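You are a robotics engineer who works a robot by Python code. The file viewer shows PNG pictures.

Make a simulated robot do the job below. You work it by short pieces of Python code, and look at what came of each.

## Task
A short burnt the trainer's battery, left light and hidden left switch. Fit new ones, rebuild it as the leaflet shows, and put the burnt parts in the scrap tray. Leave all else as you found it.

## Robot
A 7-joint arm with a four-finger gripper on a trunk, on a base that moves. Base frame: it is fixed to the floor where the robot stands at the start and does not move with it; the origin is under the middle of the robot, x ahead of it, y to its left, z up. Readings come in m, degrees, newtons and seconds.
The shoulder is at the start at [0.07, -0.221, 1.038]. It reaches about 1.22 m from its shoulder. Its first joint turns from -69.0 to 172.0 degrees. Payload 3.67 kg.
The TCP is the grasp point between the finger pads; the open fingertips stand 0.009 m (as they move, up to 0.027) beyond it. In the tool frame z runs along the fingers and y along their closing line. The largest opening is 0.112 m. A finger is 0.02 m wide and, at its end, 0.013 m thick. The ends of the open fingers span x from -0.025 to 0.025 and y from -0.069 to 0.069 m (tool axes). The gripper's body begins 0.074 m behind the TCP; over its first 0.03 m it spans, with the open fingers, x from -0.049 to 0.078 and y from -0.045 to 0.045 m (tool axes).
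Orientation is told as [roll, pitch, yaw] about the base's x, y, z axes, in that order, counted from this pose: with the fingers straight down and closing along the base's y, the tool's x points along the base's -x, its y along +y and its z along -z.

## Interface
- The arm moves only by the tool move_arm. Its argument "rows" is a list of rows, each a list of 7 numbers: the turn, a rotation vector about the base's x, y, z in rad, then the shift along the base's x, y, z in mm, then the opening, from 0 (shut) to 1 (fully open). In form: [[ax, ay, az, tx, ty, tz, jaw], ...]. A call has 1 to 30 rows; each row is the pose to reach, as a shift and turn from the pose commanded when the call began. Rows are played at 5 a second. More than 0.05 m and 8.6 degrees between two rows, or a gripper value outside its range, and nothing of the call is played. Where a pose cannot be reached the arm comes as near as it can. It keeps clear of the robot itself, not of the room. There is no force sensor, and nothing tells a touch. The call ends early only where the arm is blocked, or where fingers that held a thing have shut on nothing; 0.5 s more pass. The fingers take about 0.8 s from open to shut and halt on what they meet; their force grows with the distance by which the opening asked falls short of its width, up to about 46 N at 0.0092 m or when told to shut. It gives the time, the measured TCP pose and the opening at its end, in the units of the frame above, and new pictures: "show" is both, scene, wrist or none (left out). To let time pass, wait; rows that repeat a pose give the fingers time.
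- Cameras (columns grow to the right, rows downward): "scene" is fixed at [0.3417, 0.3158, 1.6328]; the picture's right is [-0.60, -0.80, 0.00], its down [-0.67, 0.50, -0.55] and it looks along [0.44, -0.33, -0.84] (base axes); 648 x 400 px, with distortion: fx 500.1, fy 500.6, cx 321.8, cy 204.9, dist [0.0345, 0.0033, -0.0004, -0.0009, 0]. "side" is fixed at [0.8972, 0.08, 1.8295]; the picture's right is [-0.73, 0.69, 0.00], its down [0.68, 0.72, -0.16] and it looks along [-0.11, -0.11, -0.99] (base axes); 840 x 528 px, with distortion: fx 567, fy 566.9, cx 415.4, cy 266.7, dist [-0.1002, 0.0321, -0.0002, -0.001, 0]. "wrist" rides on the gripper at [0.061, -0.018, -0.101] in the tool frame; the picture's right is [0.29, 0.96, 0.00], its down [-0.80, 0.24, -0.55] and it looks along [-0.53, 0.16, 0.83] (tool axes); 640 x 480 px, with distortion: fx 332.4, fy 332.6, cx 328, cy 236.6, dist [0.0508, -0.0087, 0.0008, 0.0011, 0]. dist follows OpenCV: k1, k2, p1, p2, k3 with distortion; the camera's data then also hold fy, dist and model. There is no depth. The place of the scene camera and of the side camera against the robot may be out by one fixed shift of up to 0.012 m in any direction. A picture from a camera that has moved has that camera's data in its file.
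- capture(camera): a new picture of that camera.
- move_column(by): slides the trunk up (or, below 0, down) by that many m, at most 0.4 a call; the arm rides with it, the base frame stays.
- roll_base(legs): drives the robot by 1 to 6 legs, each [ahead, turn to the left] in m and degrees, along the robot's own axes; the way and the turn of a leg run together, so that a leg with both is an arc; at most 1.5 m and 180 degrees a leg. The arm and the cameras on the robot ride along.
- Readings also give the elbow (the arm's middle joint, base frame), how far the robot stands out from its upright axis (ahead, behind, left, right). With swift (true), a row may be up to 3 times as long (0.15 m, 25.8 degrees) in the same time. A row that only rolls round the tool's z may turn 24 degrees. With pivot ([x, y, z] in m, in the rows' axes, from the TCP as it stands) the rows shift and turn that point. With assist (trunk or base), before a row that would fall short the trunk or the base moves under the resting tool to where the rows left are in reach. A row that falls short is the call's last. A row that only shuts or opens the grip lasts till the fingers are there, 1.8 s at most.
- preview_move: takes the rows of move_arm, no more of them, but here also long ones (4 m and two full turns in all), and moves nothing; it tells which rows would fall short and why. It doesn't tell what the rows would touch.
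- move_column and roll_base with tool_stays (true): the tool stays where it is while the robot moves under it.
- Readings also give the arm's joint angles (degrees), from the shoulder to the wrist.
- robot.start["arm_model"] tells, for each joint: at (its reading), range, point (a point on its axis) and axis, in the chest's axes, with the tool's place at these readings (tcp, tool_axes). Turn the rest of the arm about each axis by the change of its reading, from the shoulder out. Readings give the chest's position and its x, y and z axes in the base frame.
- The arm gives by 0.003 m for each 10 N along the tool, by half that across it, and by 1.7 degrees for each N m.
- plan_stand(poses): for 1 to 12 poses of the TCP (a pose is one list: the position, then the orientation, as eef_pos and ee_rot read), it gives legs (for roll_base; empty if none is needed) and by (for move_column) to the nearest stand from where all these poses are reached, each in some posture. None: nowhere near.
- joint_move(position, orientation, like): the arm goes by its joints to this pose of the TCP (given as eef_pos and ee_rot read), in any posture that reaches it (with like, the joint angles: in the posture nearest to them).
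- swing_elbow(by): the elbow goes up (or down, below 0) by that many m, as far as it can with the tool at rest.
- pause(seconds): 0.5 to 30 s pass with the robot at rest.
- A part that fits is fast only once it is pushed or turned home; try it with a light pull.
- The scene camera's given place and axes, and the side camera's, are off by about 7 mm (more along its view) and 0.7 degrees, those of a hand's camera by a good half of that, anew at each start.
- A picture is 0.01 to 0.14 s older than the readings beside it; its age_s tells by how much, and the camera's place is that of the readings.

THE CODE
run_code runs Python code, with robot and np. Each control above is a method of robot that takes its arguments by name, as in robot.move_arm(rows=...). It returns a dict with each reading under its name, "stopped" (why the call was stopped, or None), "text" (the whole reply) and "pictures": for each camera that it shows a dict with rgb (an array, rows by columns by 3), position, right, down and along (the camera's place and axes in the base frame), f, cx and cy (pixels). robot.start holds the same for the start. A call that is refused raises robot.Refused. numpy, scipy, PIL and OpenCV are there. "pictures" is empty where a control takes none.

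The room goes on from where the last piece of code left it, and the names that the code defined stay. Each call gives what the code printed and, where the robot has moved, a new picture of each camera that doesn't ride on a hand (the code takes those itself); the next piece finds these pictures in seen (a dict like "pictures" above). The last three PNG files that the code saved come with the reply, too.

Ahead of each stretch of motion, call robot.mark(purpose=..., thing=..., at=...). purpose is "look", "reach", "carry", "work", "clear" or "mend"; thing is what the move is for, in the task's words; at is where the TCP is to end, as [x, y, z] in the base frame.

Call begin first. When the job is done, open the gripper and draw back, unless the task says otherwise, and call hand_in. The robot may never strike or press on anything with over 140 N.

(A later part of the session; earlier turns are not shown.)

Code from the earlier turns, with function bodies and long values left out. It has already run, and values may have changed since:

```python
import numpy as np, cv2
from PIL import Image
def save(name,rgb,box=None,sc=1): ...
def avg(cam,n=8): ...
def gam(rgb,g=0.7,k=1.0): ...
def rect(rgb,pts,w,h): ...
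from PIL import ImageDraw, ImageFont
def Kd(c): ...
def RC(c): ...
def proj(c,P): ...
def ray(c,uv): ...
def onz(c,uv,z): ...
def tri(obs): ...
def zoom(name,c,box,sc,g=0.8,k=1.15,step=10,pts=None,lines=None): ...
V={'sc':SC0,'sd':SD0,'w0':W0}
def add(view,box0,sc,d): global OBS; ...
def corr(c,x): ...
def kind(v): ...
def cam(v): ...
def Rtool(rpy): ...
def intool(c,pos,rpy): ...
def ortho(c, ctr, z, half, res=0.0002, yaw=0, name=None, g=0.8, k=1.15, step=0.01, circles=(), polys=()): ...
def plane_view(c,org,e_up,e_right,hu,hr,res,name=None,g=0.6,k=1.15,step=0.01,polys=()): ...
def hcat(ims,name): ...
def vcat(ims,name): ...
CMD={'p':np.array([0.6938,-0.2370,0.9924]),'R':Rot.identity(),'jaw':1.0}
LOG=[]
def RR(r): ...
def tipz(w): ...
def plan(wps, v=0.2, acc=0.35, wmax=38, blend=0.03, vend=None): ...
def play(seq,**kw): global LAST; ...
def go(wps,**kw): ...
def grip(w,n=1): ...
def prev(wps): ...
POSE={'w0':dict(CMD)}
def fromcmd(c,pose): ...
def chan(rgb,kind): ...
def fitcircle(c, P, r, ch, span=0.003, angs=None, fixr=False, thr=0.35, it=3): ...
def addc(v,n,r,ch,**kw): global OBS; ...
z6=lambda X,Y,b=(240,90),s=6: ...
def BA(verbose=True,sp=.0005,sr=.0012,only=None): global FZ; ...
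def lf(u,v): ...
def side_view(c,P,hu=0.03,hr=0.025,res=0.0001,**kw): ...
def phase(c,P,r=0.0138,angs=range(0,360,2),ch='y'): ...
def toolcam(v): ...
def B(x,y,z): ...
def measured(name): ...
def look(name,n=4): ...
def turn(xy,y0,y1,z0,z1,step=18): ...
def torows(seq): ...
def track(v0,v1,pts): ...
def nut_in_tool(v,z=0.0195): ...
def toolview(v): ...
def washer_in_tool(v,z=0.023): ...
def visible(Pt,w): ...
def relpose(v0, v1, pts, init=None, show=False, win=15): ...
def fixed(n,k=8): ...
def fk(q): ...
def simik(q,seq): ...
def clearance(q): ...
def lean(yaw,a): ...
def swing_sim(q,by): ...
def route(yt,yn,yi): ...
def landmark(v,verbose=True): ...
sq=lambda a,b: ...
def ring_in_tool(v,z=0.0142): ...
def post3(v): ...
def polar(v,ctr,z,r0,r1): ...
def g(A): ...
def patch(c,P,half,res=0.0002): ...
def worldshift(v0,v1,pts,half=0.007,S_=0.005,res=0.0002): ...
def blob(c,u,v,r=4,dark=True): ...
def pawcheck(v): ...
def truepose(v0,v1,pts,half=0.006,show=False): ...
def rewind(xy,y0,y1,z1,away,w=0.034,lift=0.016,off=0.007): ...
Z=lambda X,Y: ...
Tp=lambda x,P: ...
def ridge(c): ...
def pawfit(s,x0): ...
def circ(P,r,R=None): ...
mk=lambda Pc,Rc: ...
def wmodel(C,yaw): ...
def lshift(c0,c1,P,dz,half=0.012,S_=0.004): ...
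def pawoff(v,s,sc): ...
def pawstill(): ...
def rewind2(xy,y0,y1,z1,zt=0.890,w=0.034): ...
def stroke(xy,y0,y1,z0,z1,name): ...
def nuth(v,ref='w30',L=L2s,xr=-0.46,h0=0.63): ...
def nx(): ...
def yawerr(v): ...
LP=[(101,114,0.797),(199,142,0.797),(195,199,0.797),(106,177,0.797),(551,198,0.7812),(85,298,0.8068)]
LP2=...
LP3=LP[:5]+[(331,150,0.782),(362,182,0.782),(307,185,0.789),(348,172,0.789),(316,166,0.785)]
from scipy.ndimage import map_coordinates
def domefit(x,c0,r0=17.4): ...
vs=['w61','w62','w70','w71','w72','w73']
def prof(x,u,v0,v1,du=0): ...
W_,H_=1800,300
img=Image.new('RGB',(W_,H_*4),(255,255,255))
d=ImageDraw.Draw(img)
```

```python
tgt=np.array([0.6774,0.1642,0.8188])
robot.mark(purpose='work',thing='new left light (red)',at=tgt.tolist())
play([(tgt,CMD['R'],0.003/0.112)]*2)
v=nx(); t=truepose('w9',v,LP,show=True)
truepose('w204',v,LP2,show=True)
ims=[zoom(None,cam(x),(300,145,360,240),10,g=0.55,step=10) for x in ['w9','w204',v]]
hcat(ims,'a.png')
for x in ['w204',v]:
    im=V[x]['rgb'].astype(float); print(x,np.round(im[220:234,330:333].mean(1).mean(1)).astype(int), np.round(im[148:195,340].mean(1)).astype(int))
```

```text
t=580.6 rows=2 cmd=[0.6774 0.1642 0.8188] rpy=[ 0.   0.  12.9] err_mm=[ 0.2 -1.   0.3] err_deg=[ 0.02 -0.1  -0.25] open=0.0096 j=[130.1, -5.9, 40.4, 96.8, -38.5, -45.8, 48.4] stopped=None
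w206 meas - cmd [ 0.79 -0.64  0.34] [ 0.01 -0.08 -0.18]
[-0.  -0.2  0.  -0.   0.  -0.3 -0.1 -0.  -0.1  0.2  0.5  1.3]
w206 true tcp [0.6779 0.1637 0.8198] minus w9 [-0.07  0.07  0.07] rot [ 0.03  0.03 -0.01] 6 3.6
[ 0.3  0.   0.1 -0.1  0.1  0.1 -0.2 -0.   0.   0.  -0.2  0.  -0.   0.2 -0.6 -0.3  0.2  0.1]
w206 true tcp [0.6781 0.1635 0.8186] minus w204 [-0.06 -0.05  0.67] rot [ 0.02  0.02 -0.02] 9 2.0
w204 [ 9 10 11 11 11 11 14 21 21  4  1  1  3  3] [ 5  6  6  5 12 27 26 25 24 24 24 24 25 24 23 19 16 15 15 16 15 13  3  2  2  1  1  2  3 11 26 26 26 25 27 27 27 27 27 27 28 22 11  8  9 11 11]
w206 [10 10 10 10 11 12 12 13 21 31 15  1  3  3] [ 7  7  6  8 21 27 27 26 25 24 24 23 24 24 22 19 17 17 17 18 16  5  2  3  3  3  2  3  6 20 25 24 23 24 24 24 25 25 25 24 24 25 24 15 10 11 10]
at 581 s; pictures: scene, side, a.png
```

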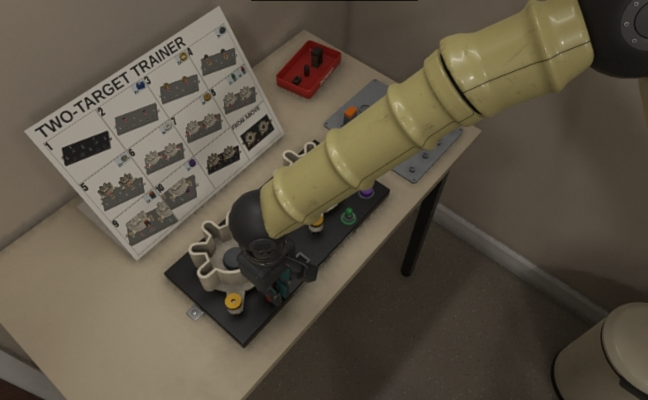

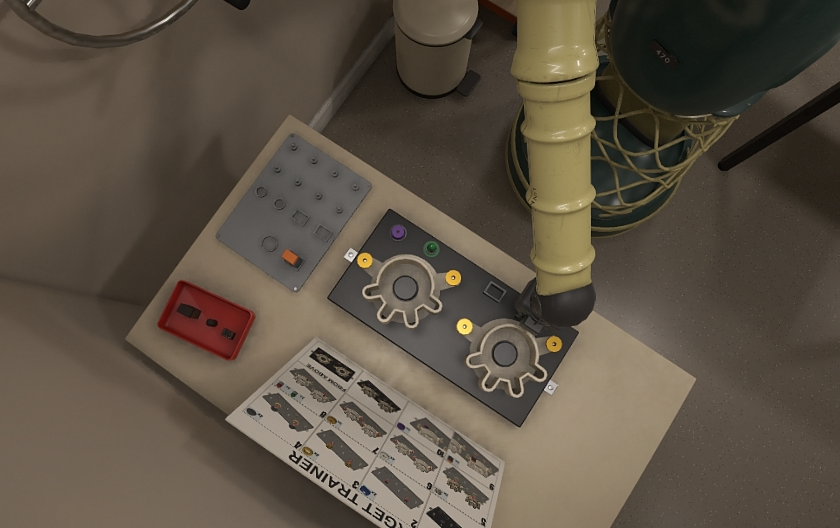

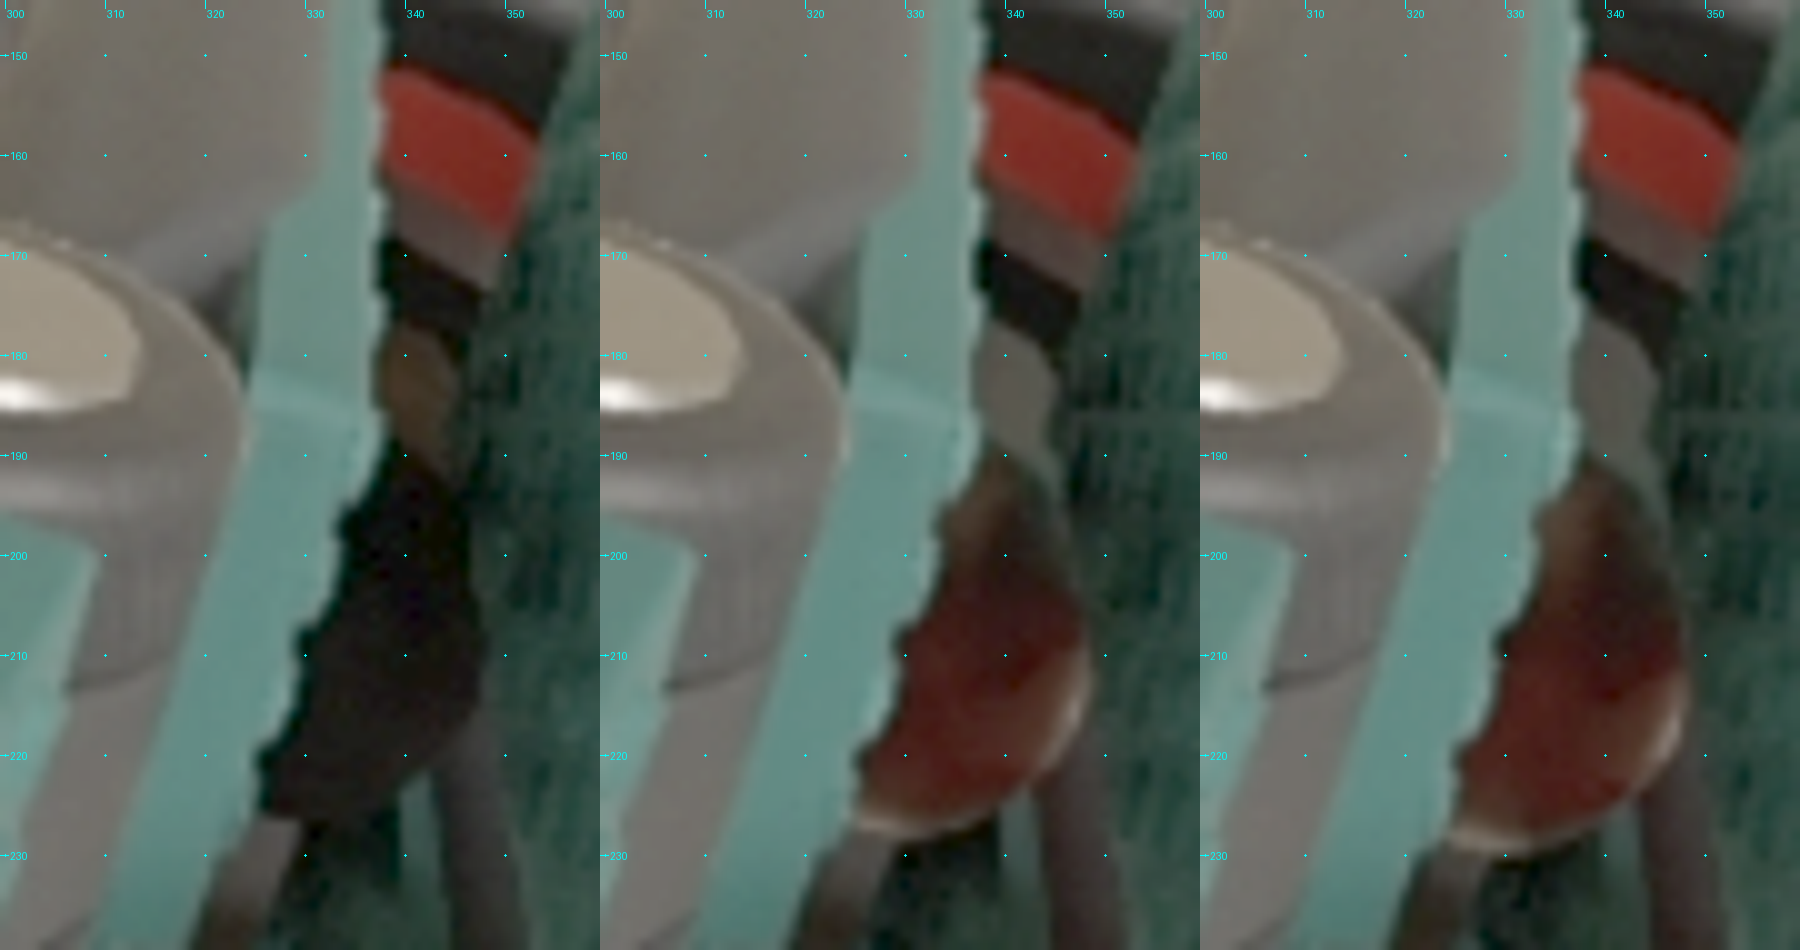

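```python
robot.mark(purpose='mend',thing='new left light (red)',at=[0.6774,0.1642,0.8153])
R_=CMD['R']; a=np.array([0.6774,0.1642,0.8188]); b=np.array([0.6774,0.1642,0.8216])
play([(a,R_,0.018/0.112),(b,R_,0.018/0.112)])
v=nx(); truepose('w9',v,LP)
grip(0.003)
v2=nx(); truepose('w9',v2,LP)
for x in ['w204','w206',v,v2]:
    im=V[x]['rgb'].astype(float); print(x,np.round(im[220:234,330:333].mean(1).mean(1)).astype(int), np.round(im[148:195,340].mean(1)).astype(int))
go([((0.6774,0.1642,0.838),None,None)],v=0.04,acc=0.15)
v3=nx(); truepose('w9',v3,LP)
ims=[zoom(None,cam(x),(300,145,360,240),8,g=0.55,step=10) for x in [v,v2,v3,'w201']]
hcat(ims,'a.png')
```

```text
t=581.6 rows=2 cmd=[0.6774 0.1642 0.8216] rpy=[ 0.   0.  12.9] err_mm=[ 1.  -0.9  0.3] err_deg=[ 0.02 -0.1  -0.25] open=0.0184 j=[130.3, -5.8, 40.5, 96.8, -38.4, -46.0, 48.3] stopped=None
w207 meas - cmd [ 0.96 -0.51  0.14] [ 0.04 -0.06 -0.16]
w207 true tcp [0.6782 0.1633 0.8228] minus w9 [ 0.3  -0.3   3.13] rot [-0.02  0.01 -0.02] 6 3.9
t=582.2 rows=1 cmd=[0.6774 0.1642 0.8216] rpy=[ 0.   0.  12.9] err_mm=[ 1.2 -0.9  0. ] err_deg=[ 0.02 -0.1  -0.25] open=0.0092 j=[130.3, -5.7, 40.5, 96.8, -38.4, -46.0, 48.3] stopped=None
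w208 meas - cmd [ 1.15 -0.56 -0.12] [ 0.04 -0.05 -0.16]
w208 true tcp [0.6784 0.1633 0.8225] minus w9 [ 0.5  -0.35  2.86] rot [-0.02  0.   -0.03] 6 4.8
w204 [ 9 10 11 11 11 11 14 21 21  4  1  1  3  3] [ 5  6  6  5 12 27 26 25 24 24 24 24 25 24 23 19 16 15 15 16 15 13  3  2  2  1  1  2  3 11 26 26 26 25 27 27 27 27 27 27 28 22 11  8  9 11 11]
w206 [10 10 10 10 11 12 12 13 21 31 15  1  3  3] [ 7  7  6  8 21 27 27 26 25 24 24 23 24 24 22 19 17 17 17 18 16  5  2  3  3  3  2  3  6 20 25 24 23 24 24 24 25 25 25 24 24 25 24 15 10 11 10]
w207 [17 20 29 43 43 28 25 25 24 21 18 15 12 10] [11 27 31 29 29 29 28 28 27 27 27 31 36 36 36 37 38 31 26 24 24 24 21 17 13 20 28 28 27 28 29 31 31 32 31 30 30 53 51 27 23 27 26 29 30 29 29]
w208 [12 11 11 14 21 19  6  3  2  2  2  2  4  5] [10 26 29 29 28 27 27 27 27 27 28 31 30 31 32 31 32 19  7  7  6  7  6  3  5 20 25 25 25 26 26 27 27 27 26 27 27 27 29 28 19 11 10  8  8  7  7]
t=583.4 rows=4 cmd=[0.6774 0.1642 0.838 ] rpy=[ 0.   0.  12.9] err_mm=[ 0.9 -1.1  0.4] err_deg=[ 0.02 -0.1  -0.25] open=0.0092 j=[131.1, -4.9, 41.6, 96.8, -38.5, -47.6, 48.3] stopped=None
w209 meas - cmd [ 0.91 -1.15  0.49] [ 0.06 -0.05 -0.19]
w209 true tcp [0.6781 0.1636 0.8389] minus w9 [ 0.19 -0.03 19.23] rot [ 0.    0.02 -0.07] 6 4.1
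at 583 s; pictures: scene, side, a.png
```

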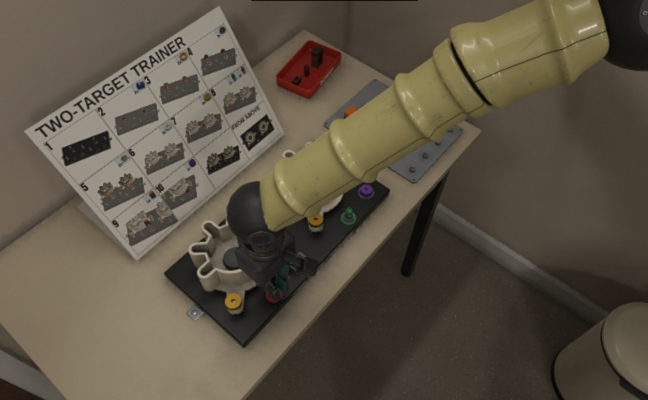

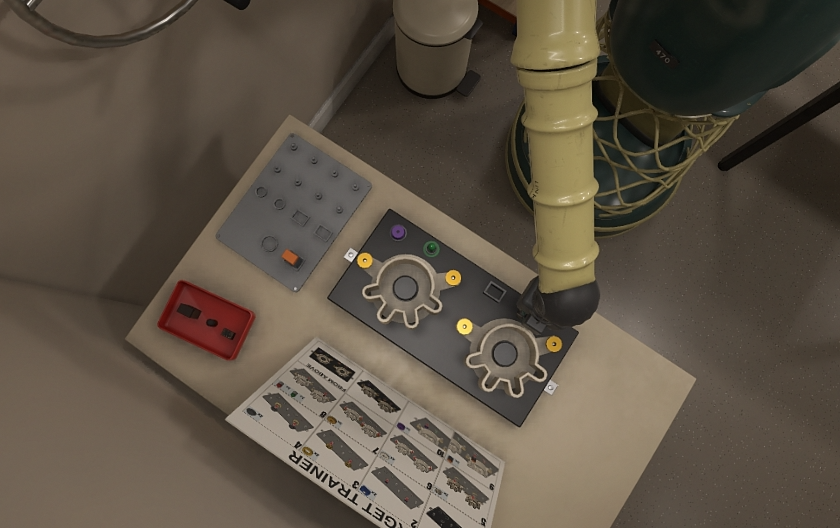

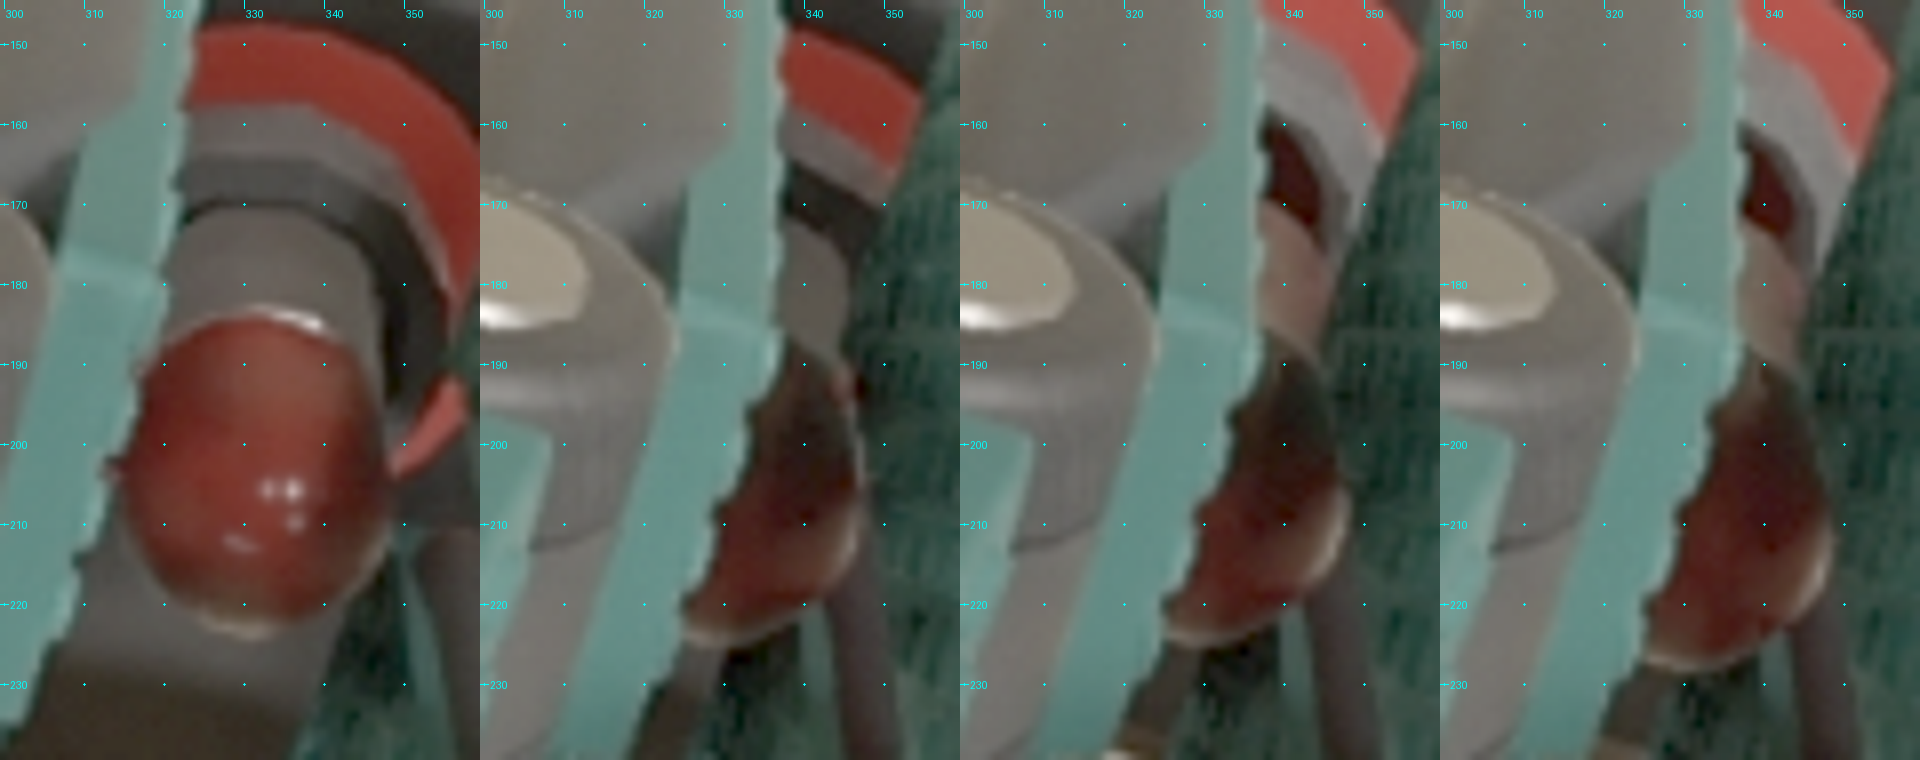

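```python
tgt=np.array([0.6772,0.1643,0.8145])
robot.mark(purpose='work',thing='new left light (red)',at=tgt.tolist())
go([(tgt,None,None)],v=0.02,acc=0.05)
v=nx(); t=truepose('w9',v,LP)
truepose('w203',v,LP2);truepose('w208',v,[(104,112,0.797),(201,140,0.797),(197,196,0.797),(109,174,0.797),(546,195,0.7812),(88,293,0.8068),(345,150,0.7825)])
for x in ['w203','w208','w209',v]:
    im=V[x]['rgb'].astype(float); print(x,np.round(im[220:234,330:333].mean(1).mean(1)).astype(int), np.round(im[148:195,340].mean(1)).astype(int))
ims=[zoom(None,cam(x),(300,145,360,240),8,g=0.55,step=10) for x in ['w9','w203','w208',v]]
hcat(ims,'a.png')
```

```text
t=585.1 rows=8 cmd=[0.6772 0.1643 0.8145] rpy=[ 0.   0.  12.9] err_mm=[ 0.2 -1.7  6.1] err_deg=[-0.05 -0.22 -0.15] open=0.0092 j=[130.1, -5.8, 40.5, 96.8, -38.8, -45.9, 48.6] stopped=None
w210 meas - cmd [-0.05 -1.17  6.51] [-0.04 -0.15 -0.16]
w210 true tcp [0.678  0.1634 0.8213] minus w9 [ 0.06 -0.19  1.6 ] rot [-0.02  0.03  0.02] 6 3.8
w210 true tcp [0.6787 0.1633 0.8209] minus w203 [-0.13 -0.17  2.34] rot [0.08 0.12 0.01] 9 2.1
w210 true tcp [0.6782 0.1638 0.8202] minus w208 [-0.38  0.12 -1.28] rot [-0.02  0.03  0.04] 7 1.3
w203 [ 9 10 10 11 10 11 15 23 24  5  2  2  3  3] [ 5  4  5  5 13 26 25 24 24 23 24 23 23 22 22 21 18 18 18 17 16 12  3  2  2  3  2  2  3 10 23 24 24 24 25 25 26 25 25 26 26 23 11  8  7 10 10]
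w208 [12 11 11 14 21 19  6  3  2  2  2  2  4  5] [10 26 29 29 28 27 27 27 27 27 28 31 30 31 32 31 32 19  7  7  6  7  6  3  5 20 25 25 25 26 26 27 27 27 26 27 27 27 29 28 19 11 10  8  8  7  7]
w209 [13 13 13 16 22 17  3  2  3  3  3  3  5  6] [54 55 53 53 54 58 61 60 60 63 59 38 21  7  5  5  6  5  6  5  6  5  6 21 37 38 37 37 37 37 39 37 38 37 36 36 36 37 36 24 17 17  7  6  6  5  4]
w210 [12 12 12 15 23 19  5  2  1  1  1  1  3  3] [ 5  4 12 25 28 27 27 27 26 26 25 24 26 26 24 23 22 21 21 12  4  4  4  4  4  4  6 17 25 25 24 25 25 26 27 26 27 27 25 19  9  7  7  6  5  6  5]
at 585 s; pictures: scene, side, a.png
```

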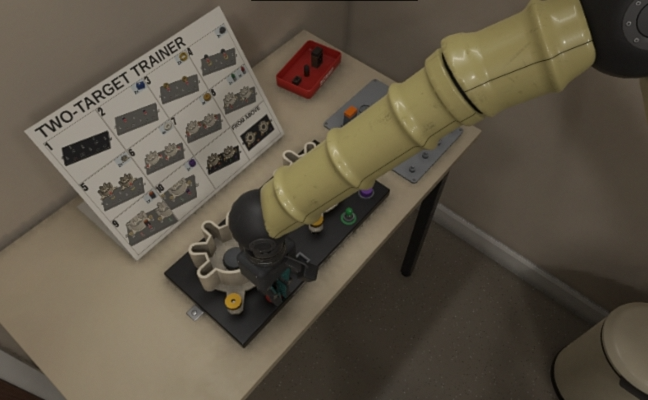

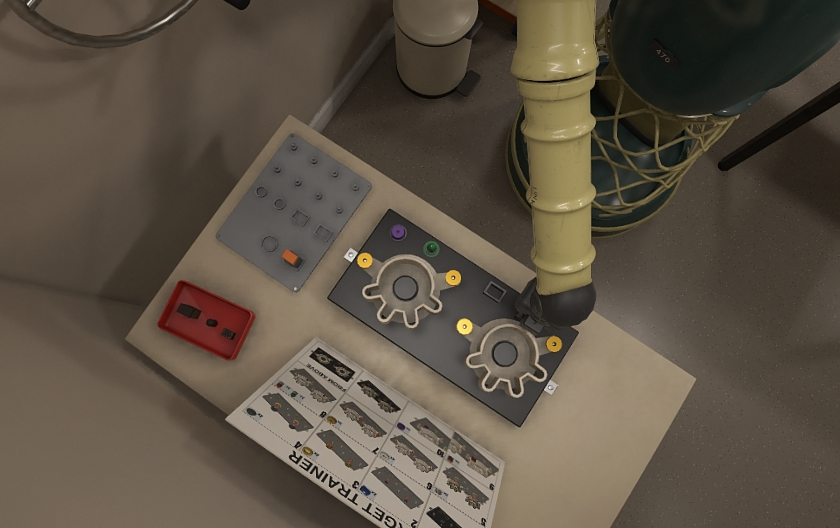

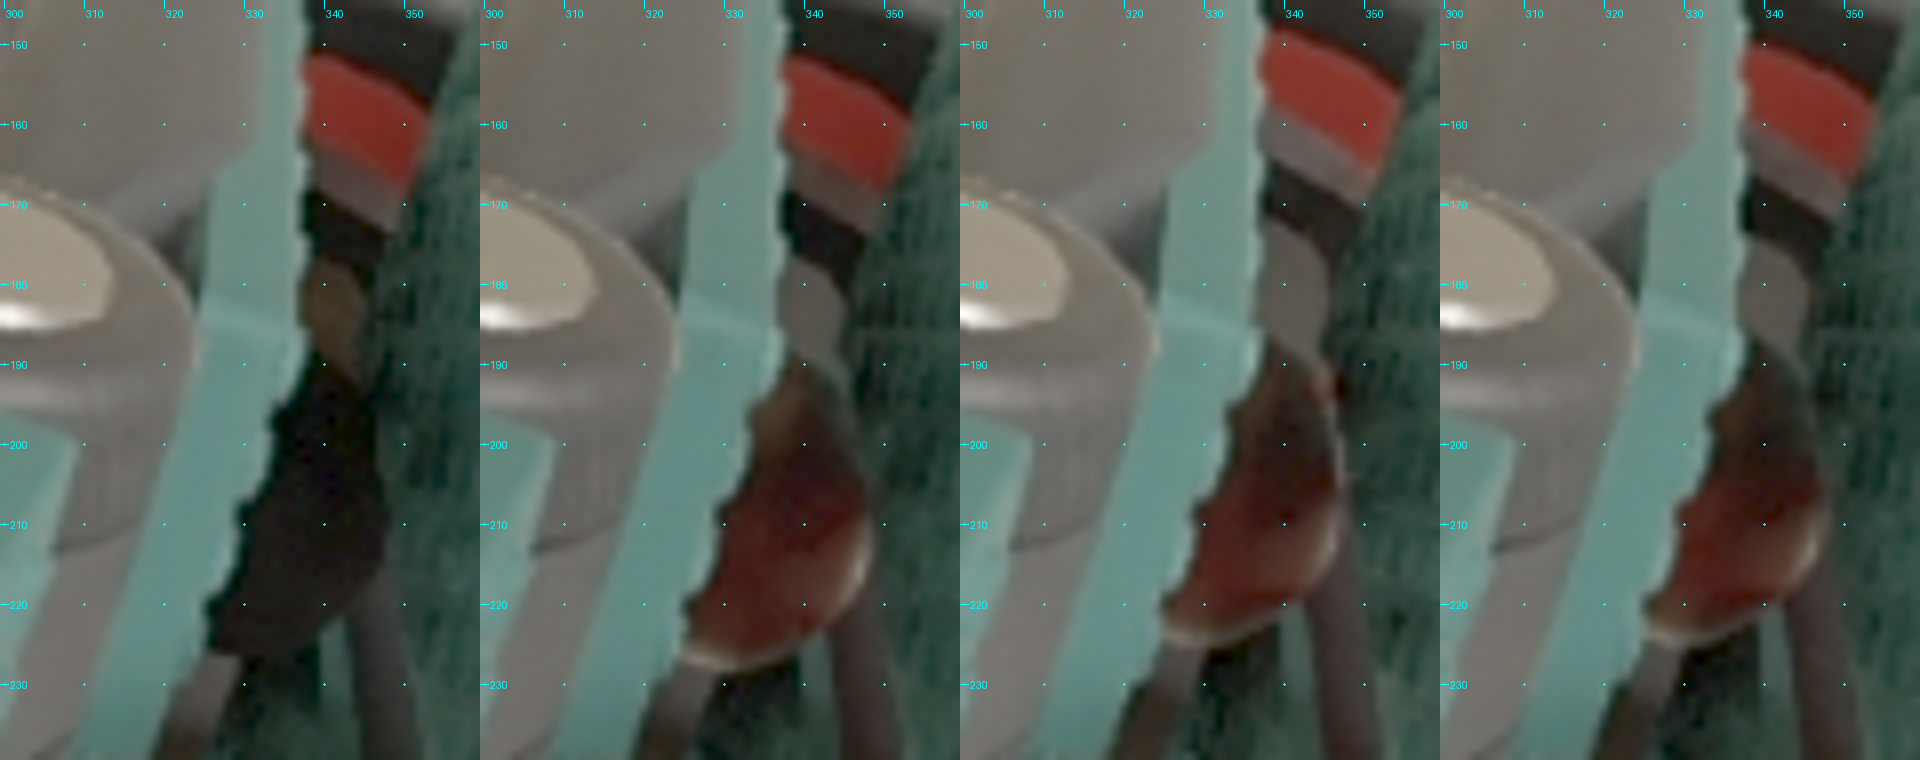

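```python
tgt=np.array([0.6772,0.1643,0.8213])
robot.mark(purpose='work',thing='new left light (red)',at=tgt.tolist())
go([(tgt,None,None)],v=0.012,acc=0.04)
v=nx(); t=truepose('w9',v,LP)
truepose('w210',v,[(103,113,0.797),(200,141,0.797),(196,197,0.797),(108,175,0.797),(547,196,0.7812),(87,295,0.8068),(345,152,0.7825)])
for x in ['w210',v]:
    im=V[x]['rgb'].astype(float); print(x,np.round(im[220:234,330:333].mean(1).mean(1)).astype(int), np.round(im[148:195,340].mean(1)).astype(int))
```

```text
t=586.2 rows=5 cmd=[0.6772 0.1643 0.8213] rpy=[ 0.   0.  12.9] err_mm=[ 0.2 -1.6 -0.7] err_deg=[-0.15 -0.24 -0.15] open=0.0087 j=[130.3, -5.9, 40.5, 96.9, -38.7, -45.9, 48.6] stopped=None
w211 meas - cmd [-0.05 -1.07 -0.3 ] [-0.11 -0.17 -0.13]
w211 true tcp [0.6781 0.1635 0.8212] minus w9 [ 0.12 -0.1   1.56] rot [-0.02  0.   -0.01] 6 3.9
w211 true tcp [0.6772 0.1632 0.821 ] minus w210 [ 0.01  0.1  -0.01] rot [0. 0. 0.] 7 0.0
w210 [12 12 12 15 23 19  5  2  1  1  1  1  3  3] [ 5  4 12 25 28 27 27 27 26 26 25 24 26 26 24 23 22 21 21 12  4  4  4  4  4  4  6 17 25 25 24 25 25 26 27 26 27 27 25 19  9  7  7  6  5  6  5]
w211 [11 11 11 15 23 18  5  2  2  2  2  2  3  3] [ 6  5 12 25 27 27 26 26 26 26 25 25 26 26 25 24 23 23 22 13  4  3  4  4  4  5  6 15 25 25 25 25 26 26 27 26 26 27 25 18  8  8  6  7  6  6  6]
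at 586 s; pictures: scene, side
```

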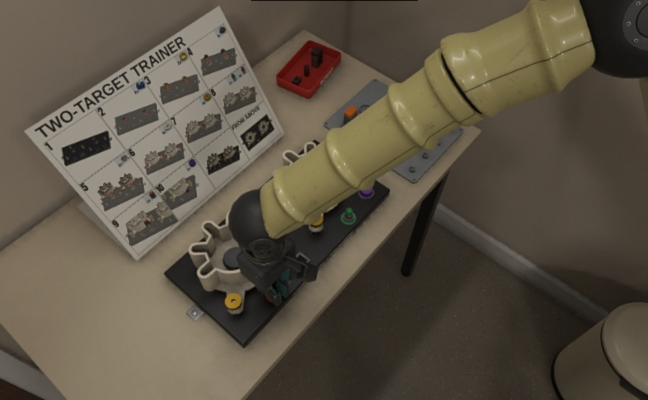

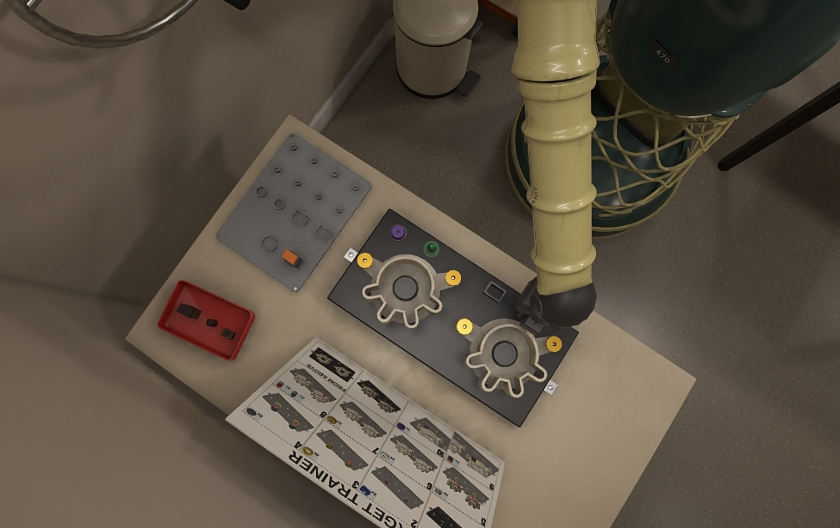

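```python
robot.mark(purpose='clear',thing='new left light (red)',at=[0.6772,0.1643,0.90])
a=np.array([0.6772,0.1643,0.8192]); R_=CMD['R']
play([(a,R_,CMD['jaw']),(a-[0,0,0.0003],R_,CMD['jaw']),(a-[0,0,0.0003],R_,0.028/0.112)])
v=nx(); t=truepose('w9',v,LP)
truepose('w8',v,LP3,half=0.003)
ims=[zoom(None,cam(x),(300,145,360,240),10,g=0.55,step=10) for x in ['w8','w205',v]]
hcat(ims,'a.png')
for x in ['w8','w205',v]:
    im=V[x]['rgb'].astype(float); print(x,np.round(im[220:234,330:333].mean(1).mean(1)).astype(int), np.round(im[146:192,330:333].mean(1).mean(1)).astype(int))
```

```text
t=587.4 rows=3 cmd=[0.6772 0.1643 0.8189] rpy=[ 0.   0.  12.9] err_mm=[ 0.2 -0.5  0.5] err_deg=[-0.05 -0.22 -0.15] open=0.0285 j=[130.2, -5.9, 40.5, 96.9, -38.7, -45.7, 48.6] stopped=None
w212 meas - cmd [-0.08 -0.74  0.26] [-0.01 -0.13 -0.13]
w212 true tcp [0.6775 0.1639 0.8198] minus w9 [-0.41  0.3   0.13] rot [0.04 0.07 0.01] 6 3.6
w212 true tcp [0.6775 0.164  0.8197] minus w8 [-0.52  0.08 -0.28] rot [-0.   -0.    0.01] 10 6.0
w8 [10 10  9  8  8  8 23 29 30 30 30 28 28 26] [12 12 12 15 33 47 46 44 44 42 39 40 39 38 35 32 33 34 34 34 32 26 25 25 24 23 15 11 15 15 15 15 15 17 18 18 18 17 17 20 15 14 15 16 16 16]
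w205 [23 24 24 24 24 23 23 25 35 43 32 25 24 22] [12 12 13 12 16 33 45 43 41 41 39 37 36 35 35 32 30 31 32 31 32 31 25 24 24 25 24 19 22 30 30 31 31 34 35 36 37 37 38 37 38 42 54 33 31 33]
w212 [25 24 25 26 27 34 46 49 29 27 27 26 25 23] [12 12 12 12 14 29 43 43 41 40 38 36 35 34 34 33 33 32 32 31 30 30 27 26 26 27 26 20 20 30 31 31 33 33 35 36 37 37 37 38 44 36 26 29 32 33]
at 587 s; pictures: scene, side, a.png
```

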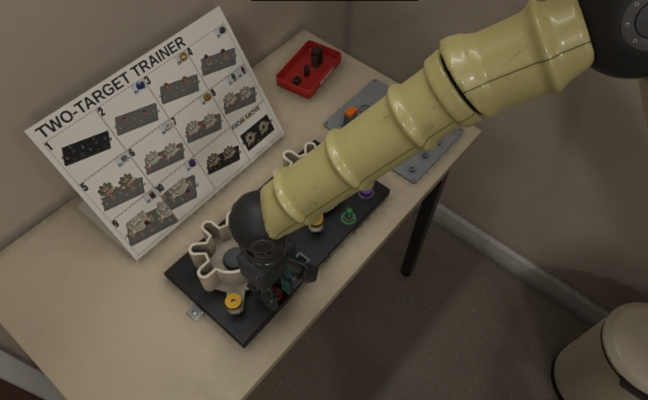

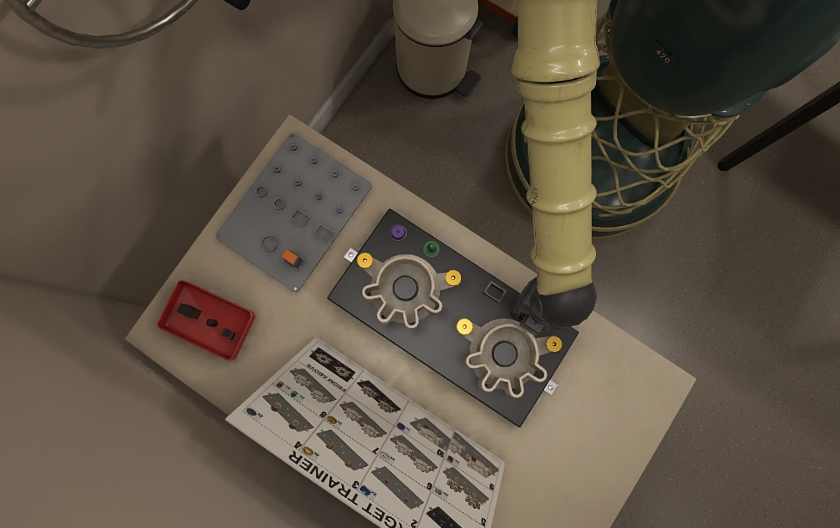

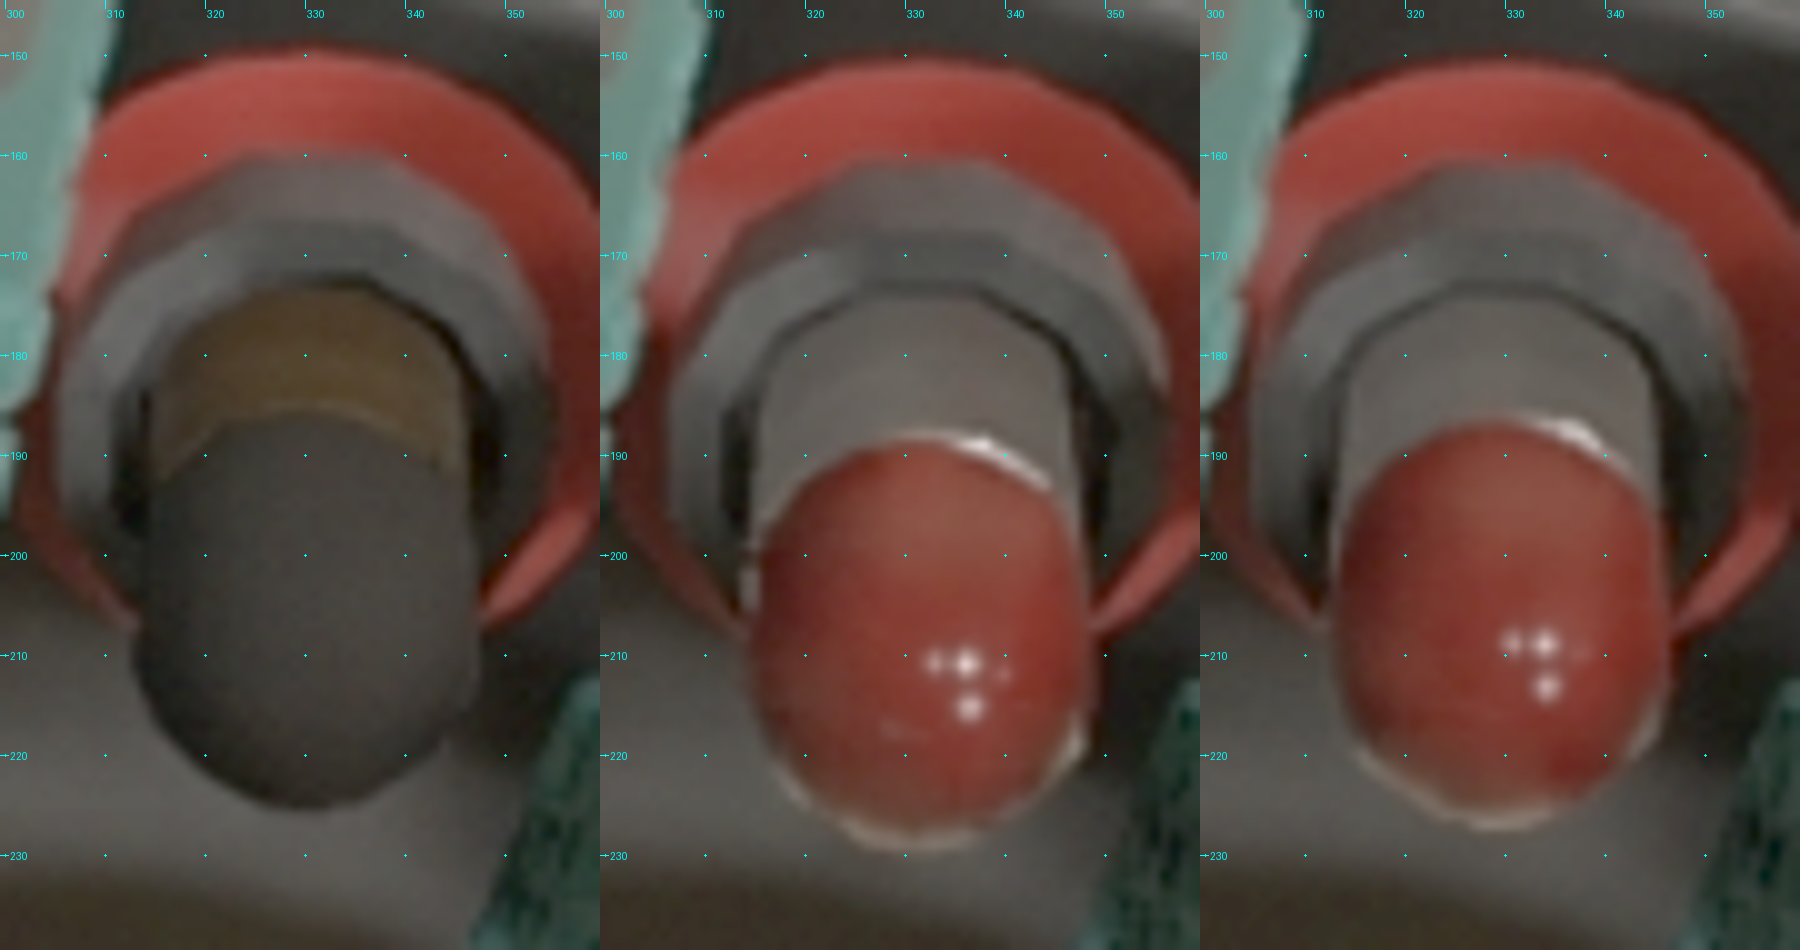

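```python
hcat([zoom(None,cam(x),(295,145,375,235),10,g=0.6) for x in ['w61','w73']],'a.png')
hcat([zoom(None,cam(x),(310,145,365,235),8.6,g=0.6) for x in ['w62','w70','w71','w72']],'b.png')
hcat([zoom(None,cam(x),(0,0,640,480),1.5,g=0.7,step=50) for x in ['w61','w73']],'c.png')
for x in ['w59','w60','w61','w62','w63','w67','w68','w69','w70','w71','w72','w73','w74','w75','w76','w77','w78','w79','w80','w81']+['w%d'%i for i in range(133,150)]: print(x,np.round(POSE[x]['m']['p'],4),np.round(POSE[x]['p'],4),round(POSE[x]['jaw']*.112,3),np.round(POSE[x]['R'].as_euler('xyz',degrees=True)[2],1))
```

```text
w59 [0.7556 0.2516 0.8135] [0.7549 0.252  0.8127] 0.063 178.0
w60 [0.7666 0.1871 0.8418] [0.7667 0.187  0.842 ] 0.028 103.0
w61 [0.7672 0.1871 0.816 ] [0.7666 0.1869 0.816 ] 0.028 103.0
w62 [0.7671 0.1869 0.8159] [0.7666 0.1869 0.816 ] 0.006 103.0
w63 [0.7667 0.1866 0.8713] [0.7666 0.1869 0.8715] 0.006 103.0
w67 [ 0.9388 -0.3505  0.799 ] [ 0.9391 -0.3502  0.7997] 0.028 126.0
w68 [ 0.9392 -0.3508  0.8003] [ 0.9391 -0.3502  0.7997] 0.005 126.0
w69 [0.7671 0.1865 0.8317] [0.7666 0.1869 0.832 ] 0.005 103.0
w70 [0.767  0.1868 0.8166] [0.7669 0.1872 0.8165] 0.005 103.0
w71 [0.7666 0.1863 0.8168] [0.7669 0.1872 0.811 ] 0.005 103.0
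w72 [0.7667 0.1863 0.8168] [0.7669 0.1872 0.8178] 0.005 103.0
w73 [0.7672 0.1869 0.8168] [0.7669 0.1872 0.8162] 0.028 103.0
w74 [0.7681 0.186  0.842 ] [0.7669 0.1872 0.842 ] 0.028 103.0
w75 [0.7555 0.2512 0.8144] [0.7549 0.252  0.8132] 0.066 178.0
w76 [0.767  0.1871 0.8237] [0.7667 0.187  0.8235] 0.049 178.0
w77 [0.7653 0.188  0.8139] [0.766  0.1873 0.8125] 0.049 178.0
w78 [0.7663 0.1863 0.8427] [0.766  0.1873 0.842 ] 0.064 178.0
w79 [0.8383 0.1294 0.8141] [0.8374 0.1294 0.8143] 0.056 178.0
w80 [0.8389 0.1295 0.8158] [0.8374 0.1294 0.8143] 0.039 178.0
w81 [0.7669 0.1868 0.8454] [0.7662 0.1872 0.845 ] 0.039 178.0
w133 [0.7681 0.1897 0.8334] [0.7682 0.1911 0.8322] 0.039 177.9
w134 [0.7334 0.1792 0.8623] [0.733 0.179 0.862] 0.039 178.0
w135 [0.7688 0.1866 0.8389] [0.7682 0.1866 0.838 ] 0.039 178.0
w136 [0.7688 0.1857 0.83  ] [0.7682 0.1868 0.8304] 0.052 178.0
w137 [0.8457 0.1277 0.8245] [0.845  0.1282 0.824 ] 0.036 84.0
w138 [0.8349 0.1294 0.8232] [0.834  0.1294 0.824 ] 0.036 84.0
w139 [0.846  0.1265 0.8095] [0.8449 0.1272 0.8093] 0.032 84.0
w140 [0.846  0.1266 0.8095] [0.8449 0.1272 0.8093] 0.015 84.0
w141 [0.5872 0.4006 0.7878] [0.586  0.4014 0.7878] 0.015 103.0
w142 [0.5867 0.4001 0.7882] [0.586  0.4014 0.7878] 0.031 103.0
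w143 [0.7709 0.3848 0.8108] [0.771  0.3851 0.8103] 0.028 178.0
w144 [0.7715 0.3837 0.811 ] [0.771  0.3851 0.8103] 0.003 178.0
w145 [0.7667 0.1424 0.8768] [0.7658 0.1435 0.8775] 0.003 176.4
w146 [0.7645 0.1433 0.8767] [0.7645 0.1431 0.8762] 0.003 177.0
w147 [0.7652 0.1429 0.855 ] [0.7647 0.1428 0.8548] 0.003 177.0
w148 [0.5861 0.4009 0.7878] [0.5857 0.4012 0.7874] 0.031 103.0
w149 [0.5863 0.4009 0.7883] [0.5857 0.4012 0.7874] 0.015 103.0
at 587 s; pictures: a.png, b.png, c.png
```

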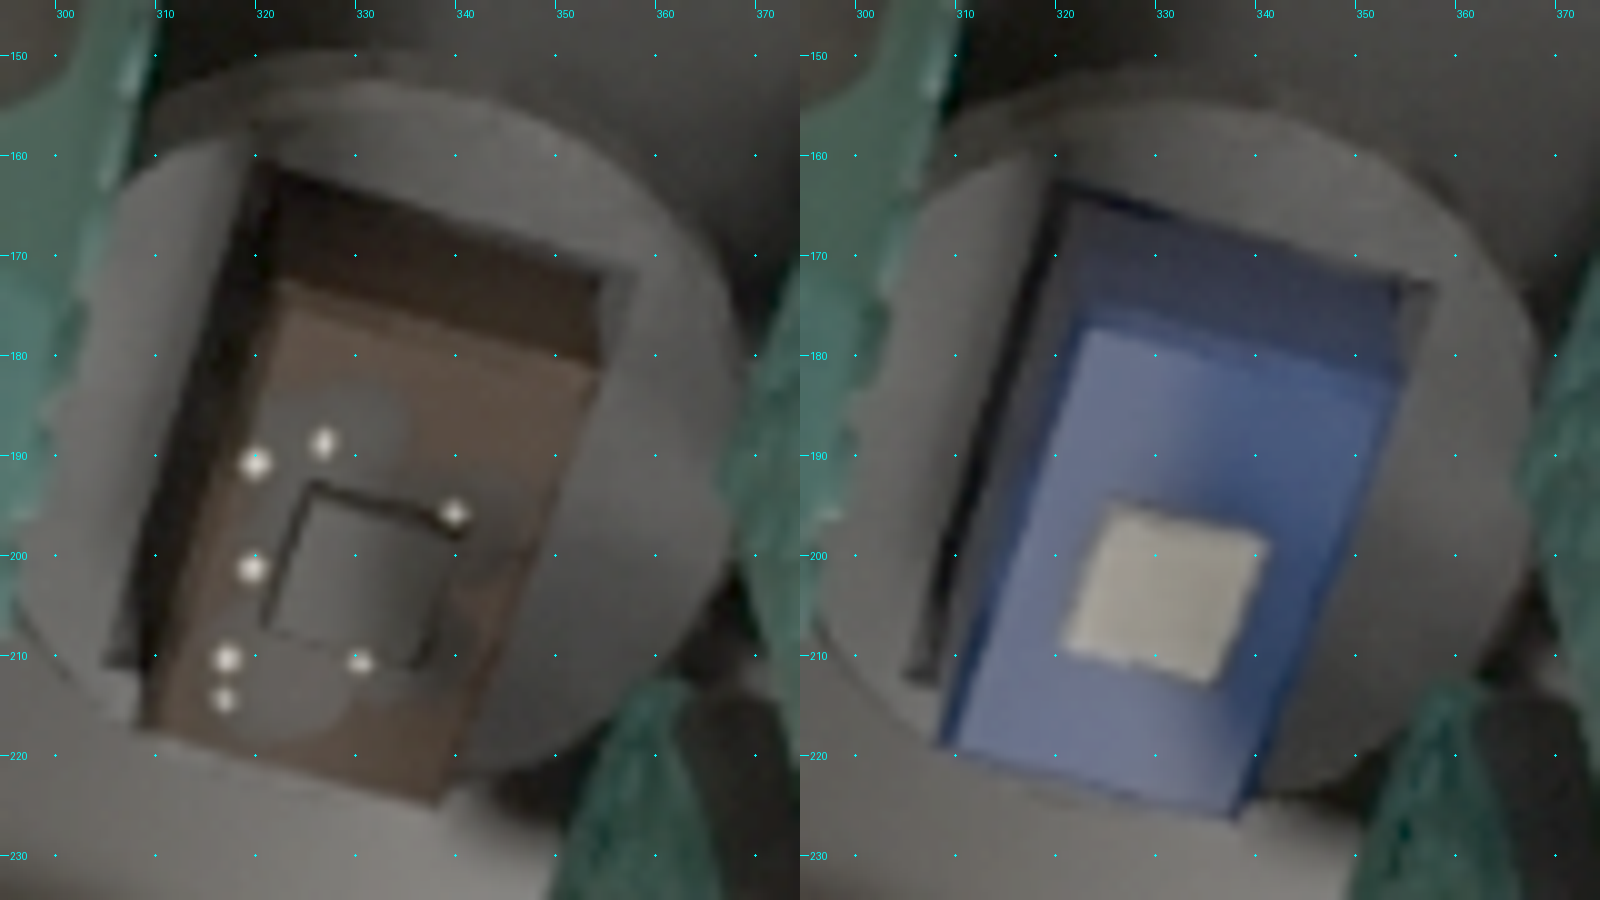

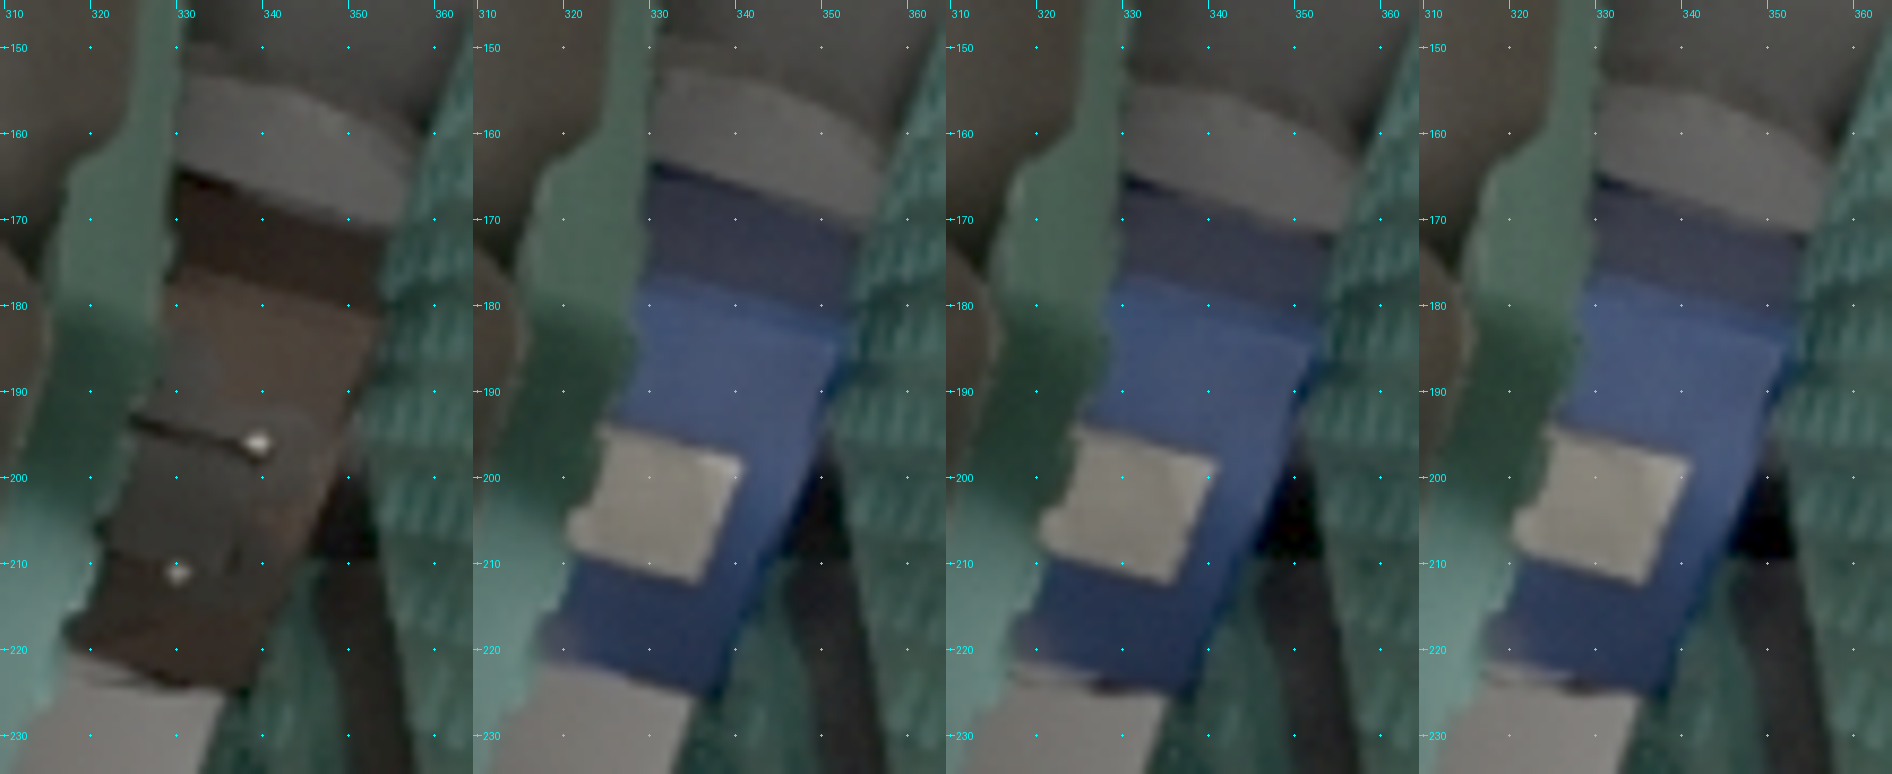

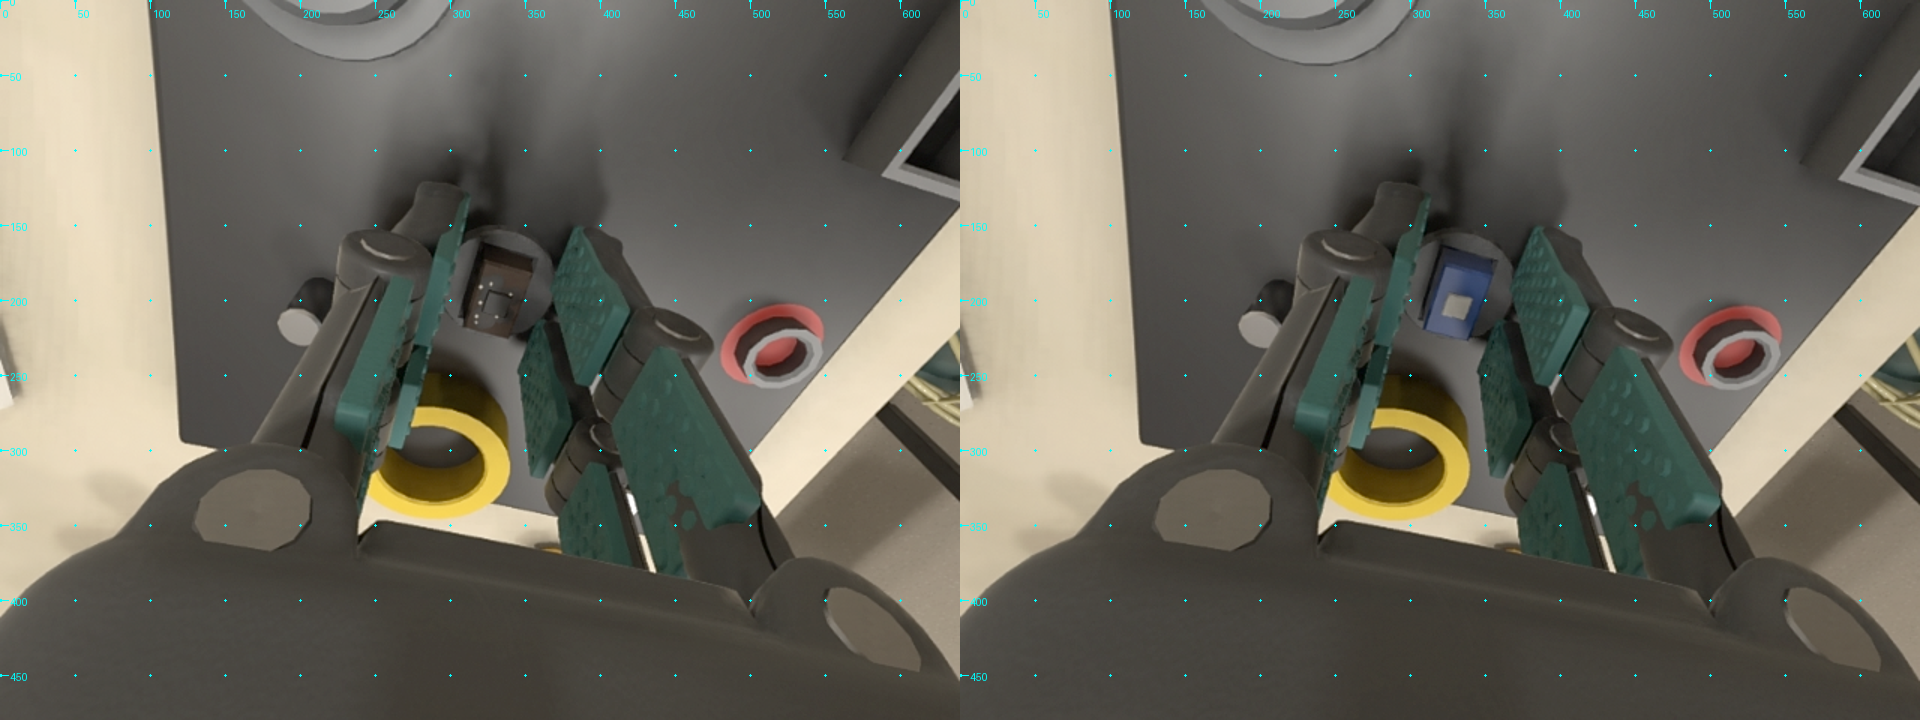

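```python
def sw(x,h=36,sc=6.6):
    c=cam(x); u=np.ravel(proj(c,np.array([0.7668,0.187,0.79]))).astype(int)
    return zoom(None,c,(u[0]-h,u[1]-h,u[0]+h,u[1]+h),sc,g=0.6)
hcat([sw(x) for x in ['w76','w77','w78','w81']],'a.png')
hcat([sw(x) for x in ['w134','w135','w136','w133']],'b.png')
hcat([sw(x) for x in ['w55','w56','w57','w58']],'c.png')
for x in ['w55','w56','w57','w58']: print(x,np.round(POSE[x]['m']['p'],4))
```

```text
w55 [0.7659 0.1869 0.8456]
w56 [0.7668 0.1865 0.8132]
w57 [0.7668 0.1864 0.8131]
w58 [0.7674 0.1862 0.8472]
at 587 s; pictures: a.png, b.png, c.png
```

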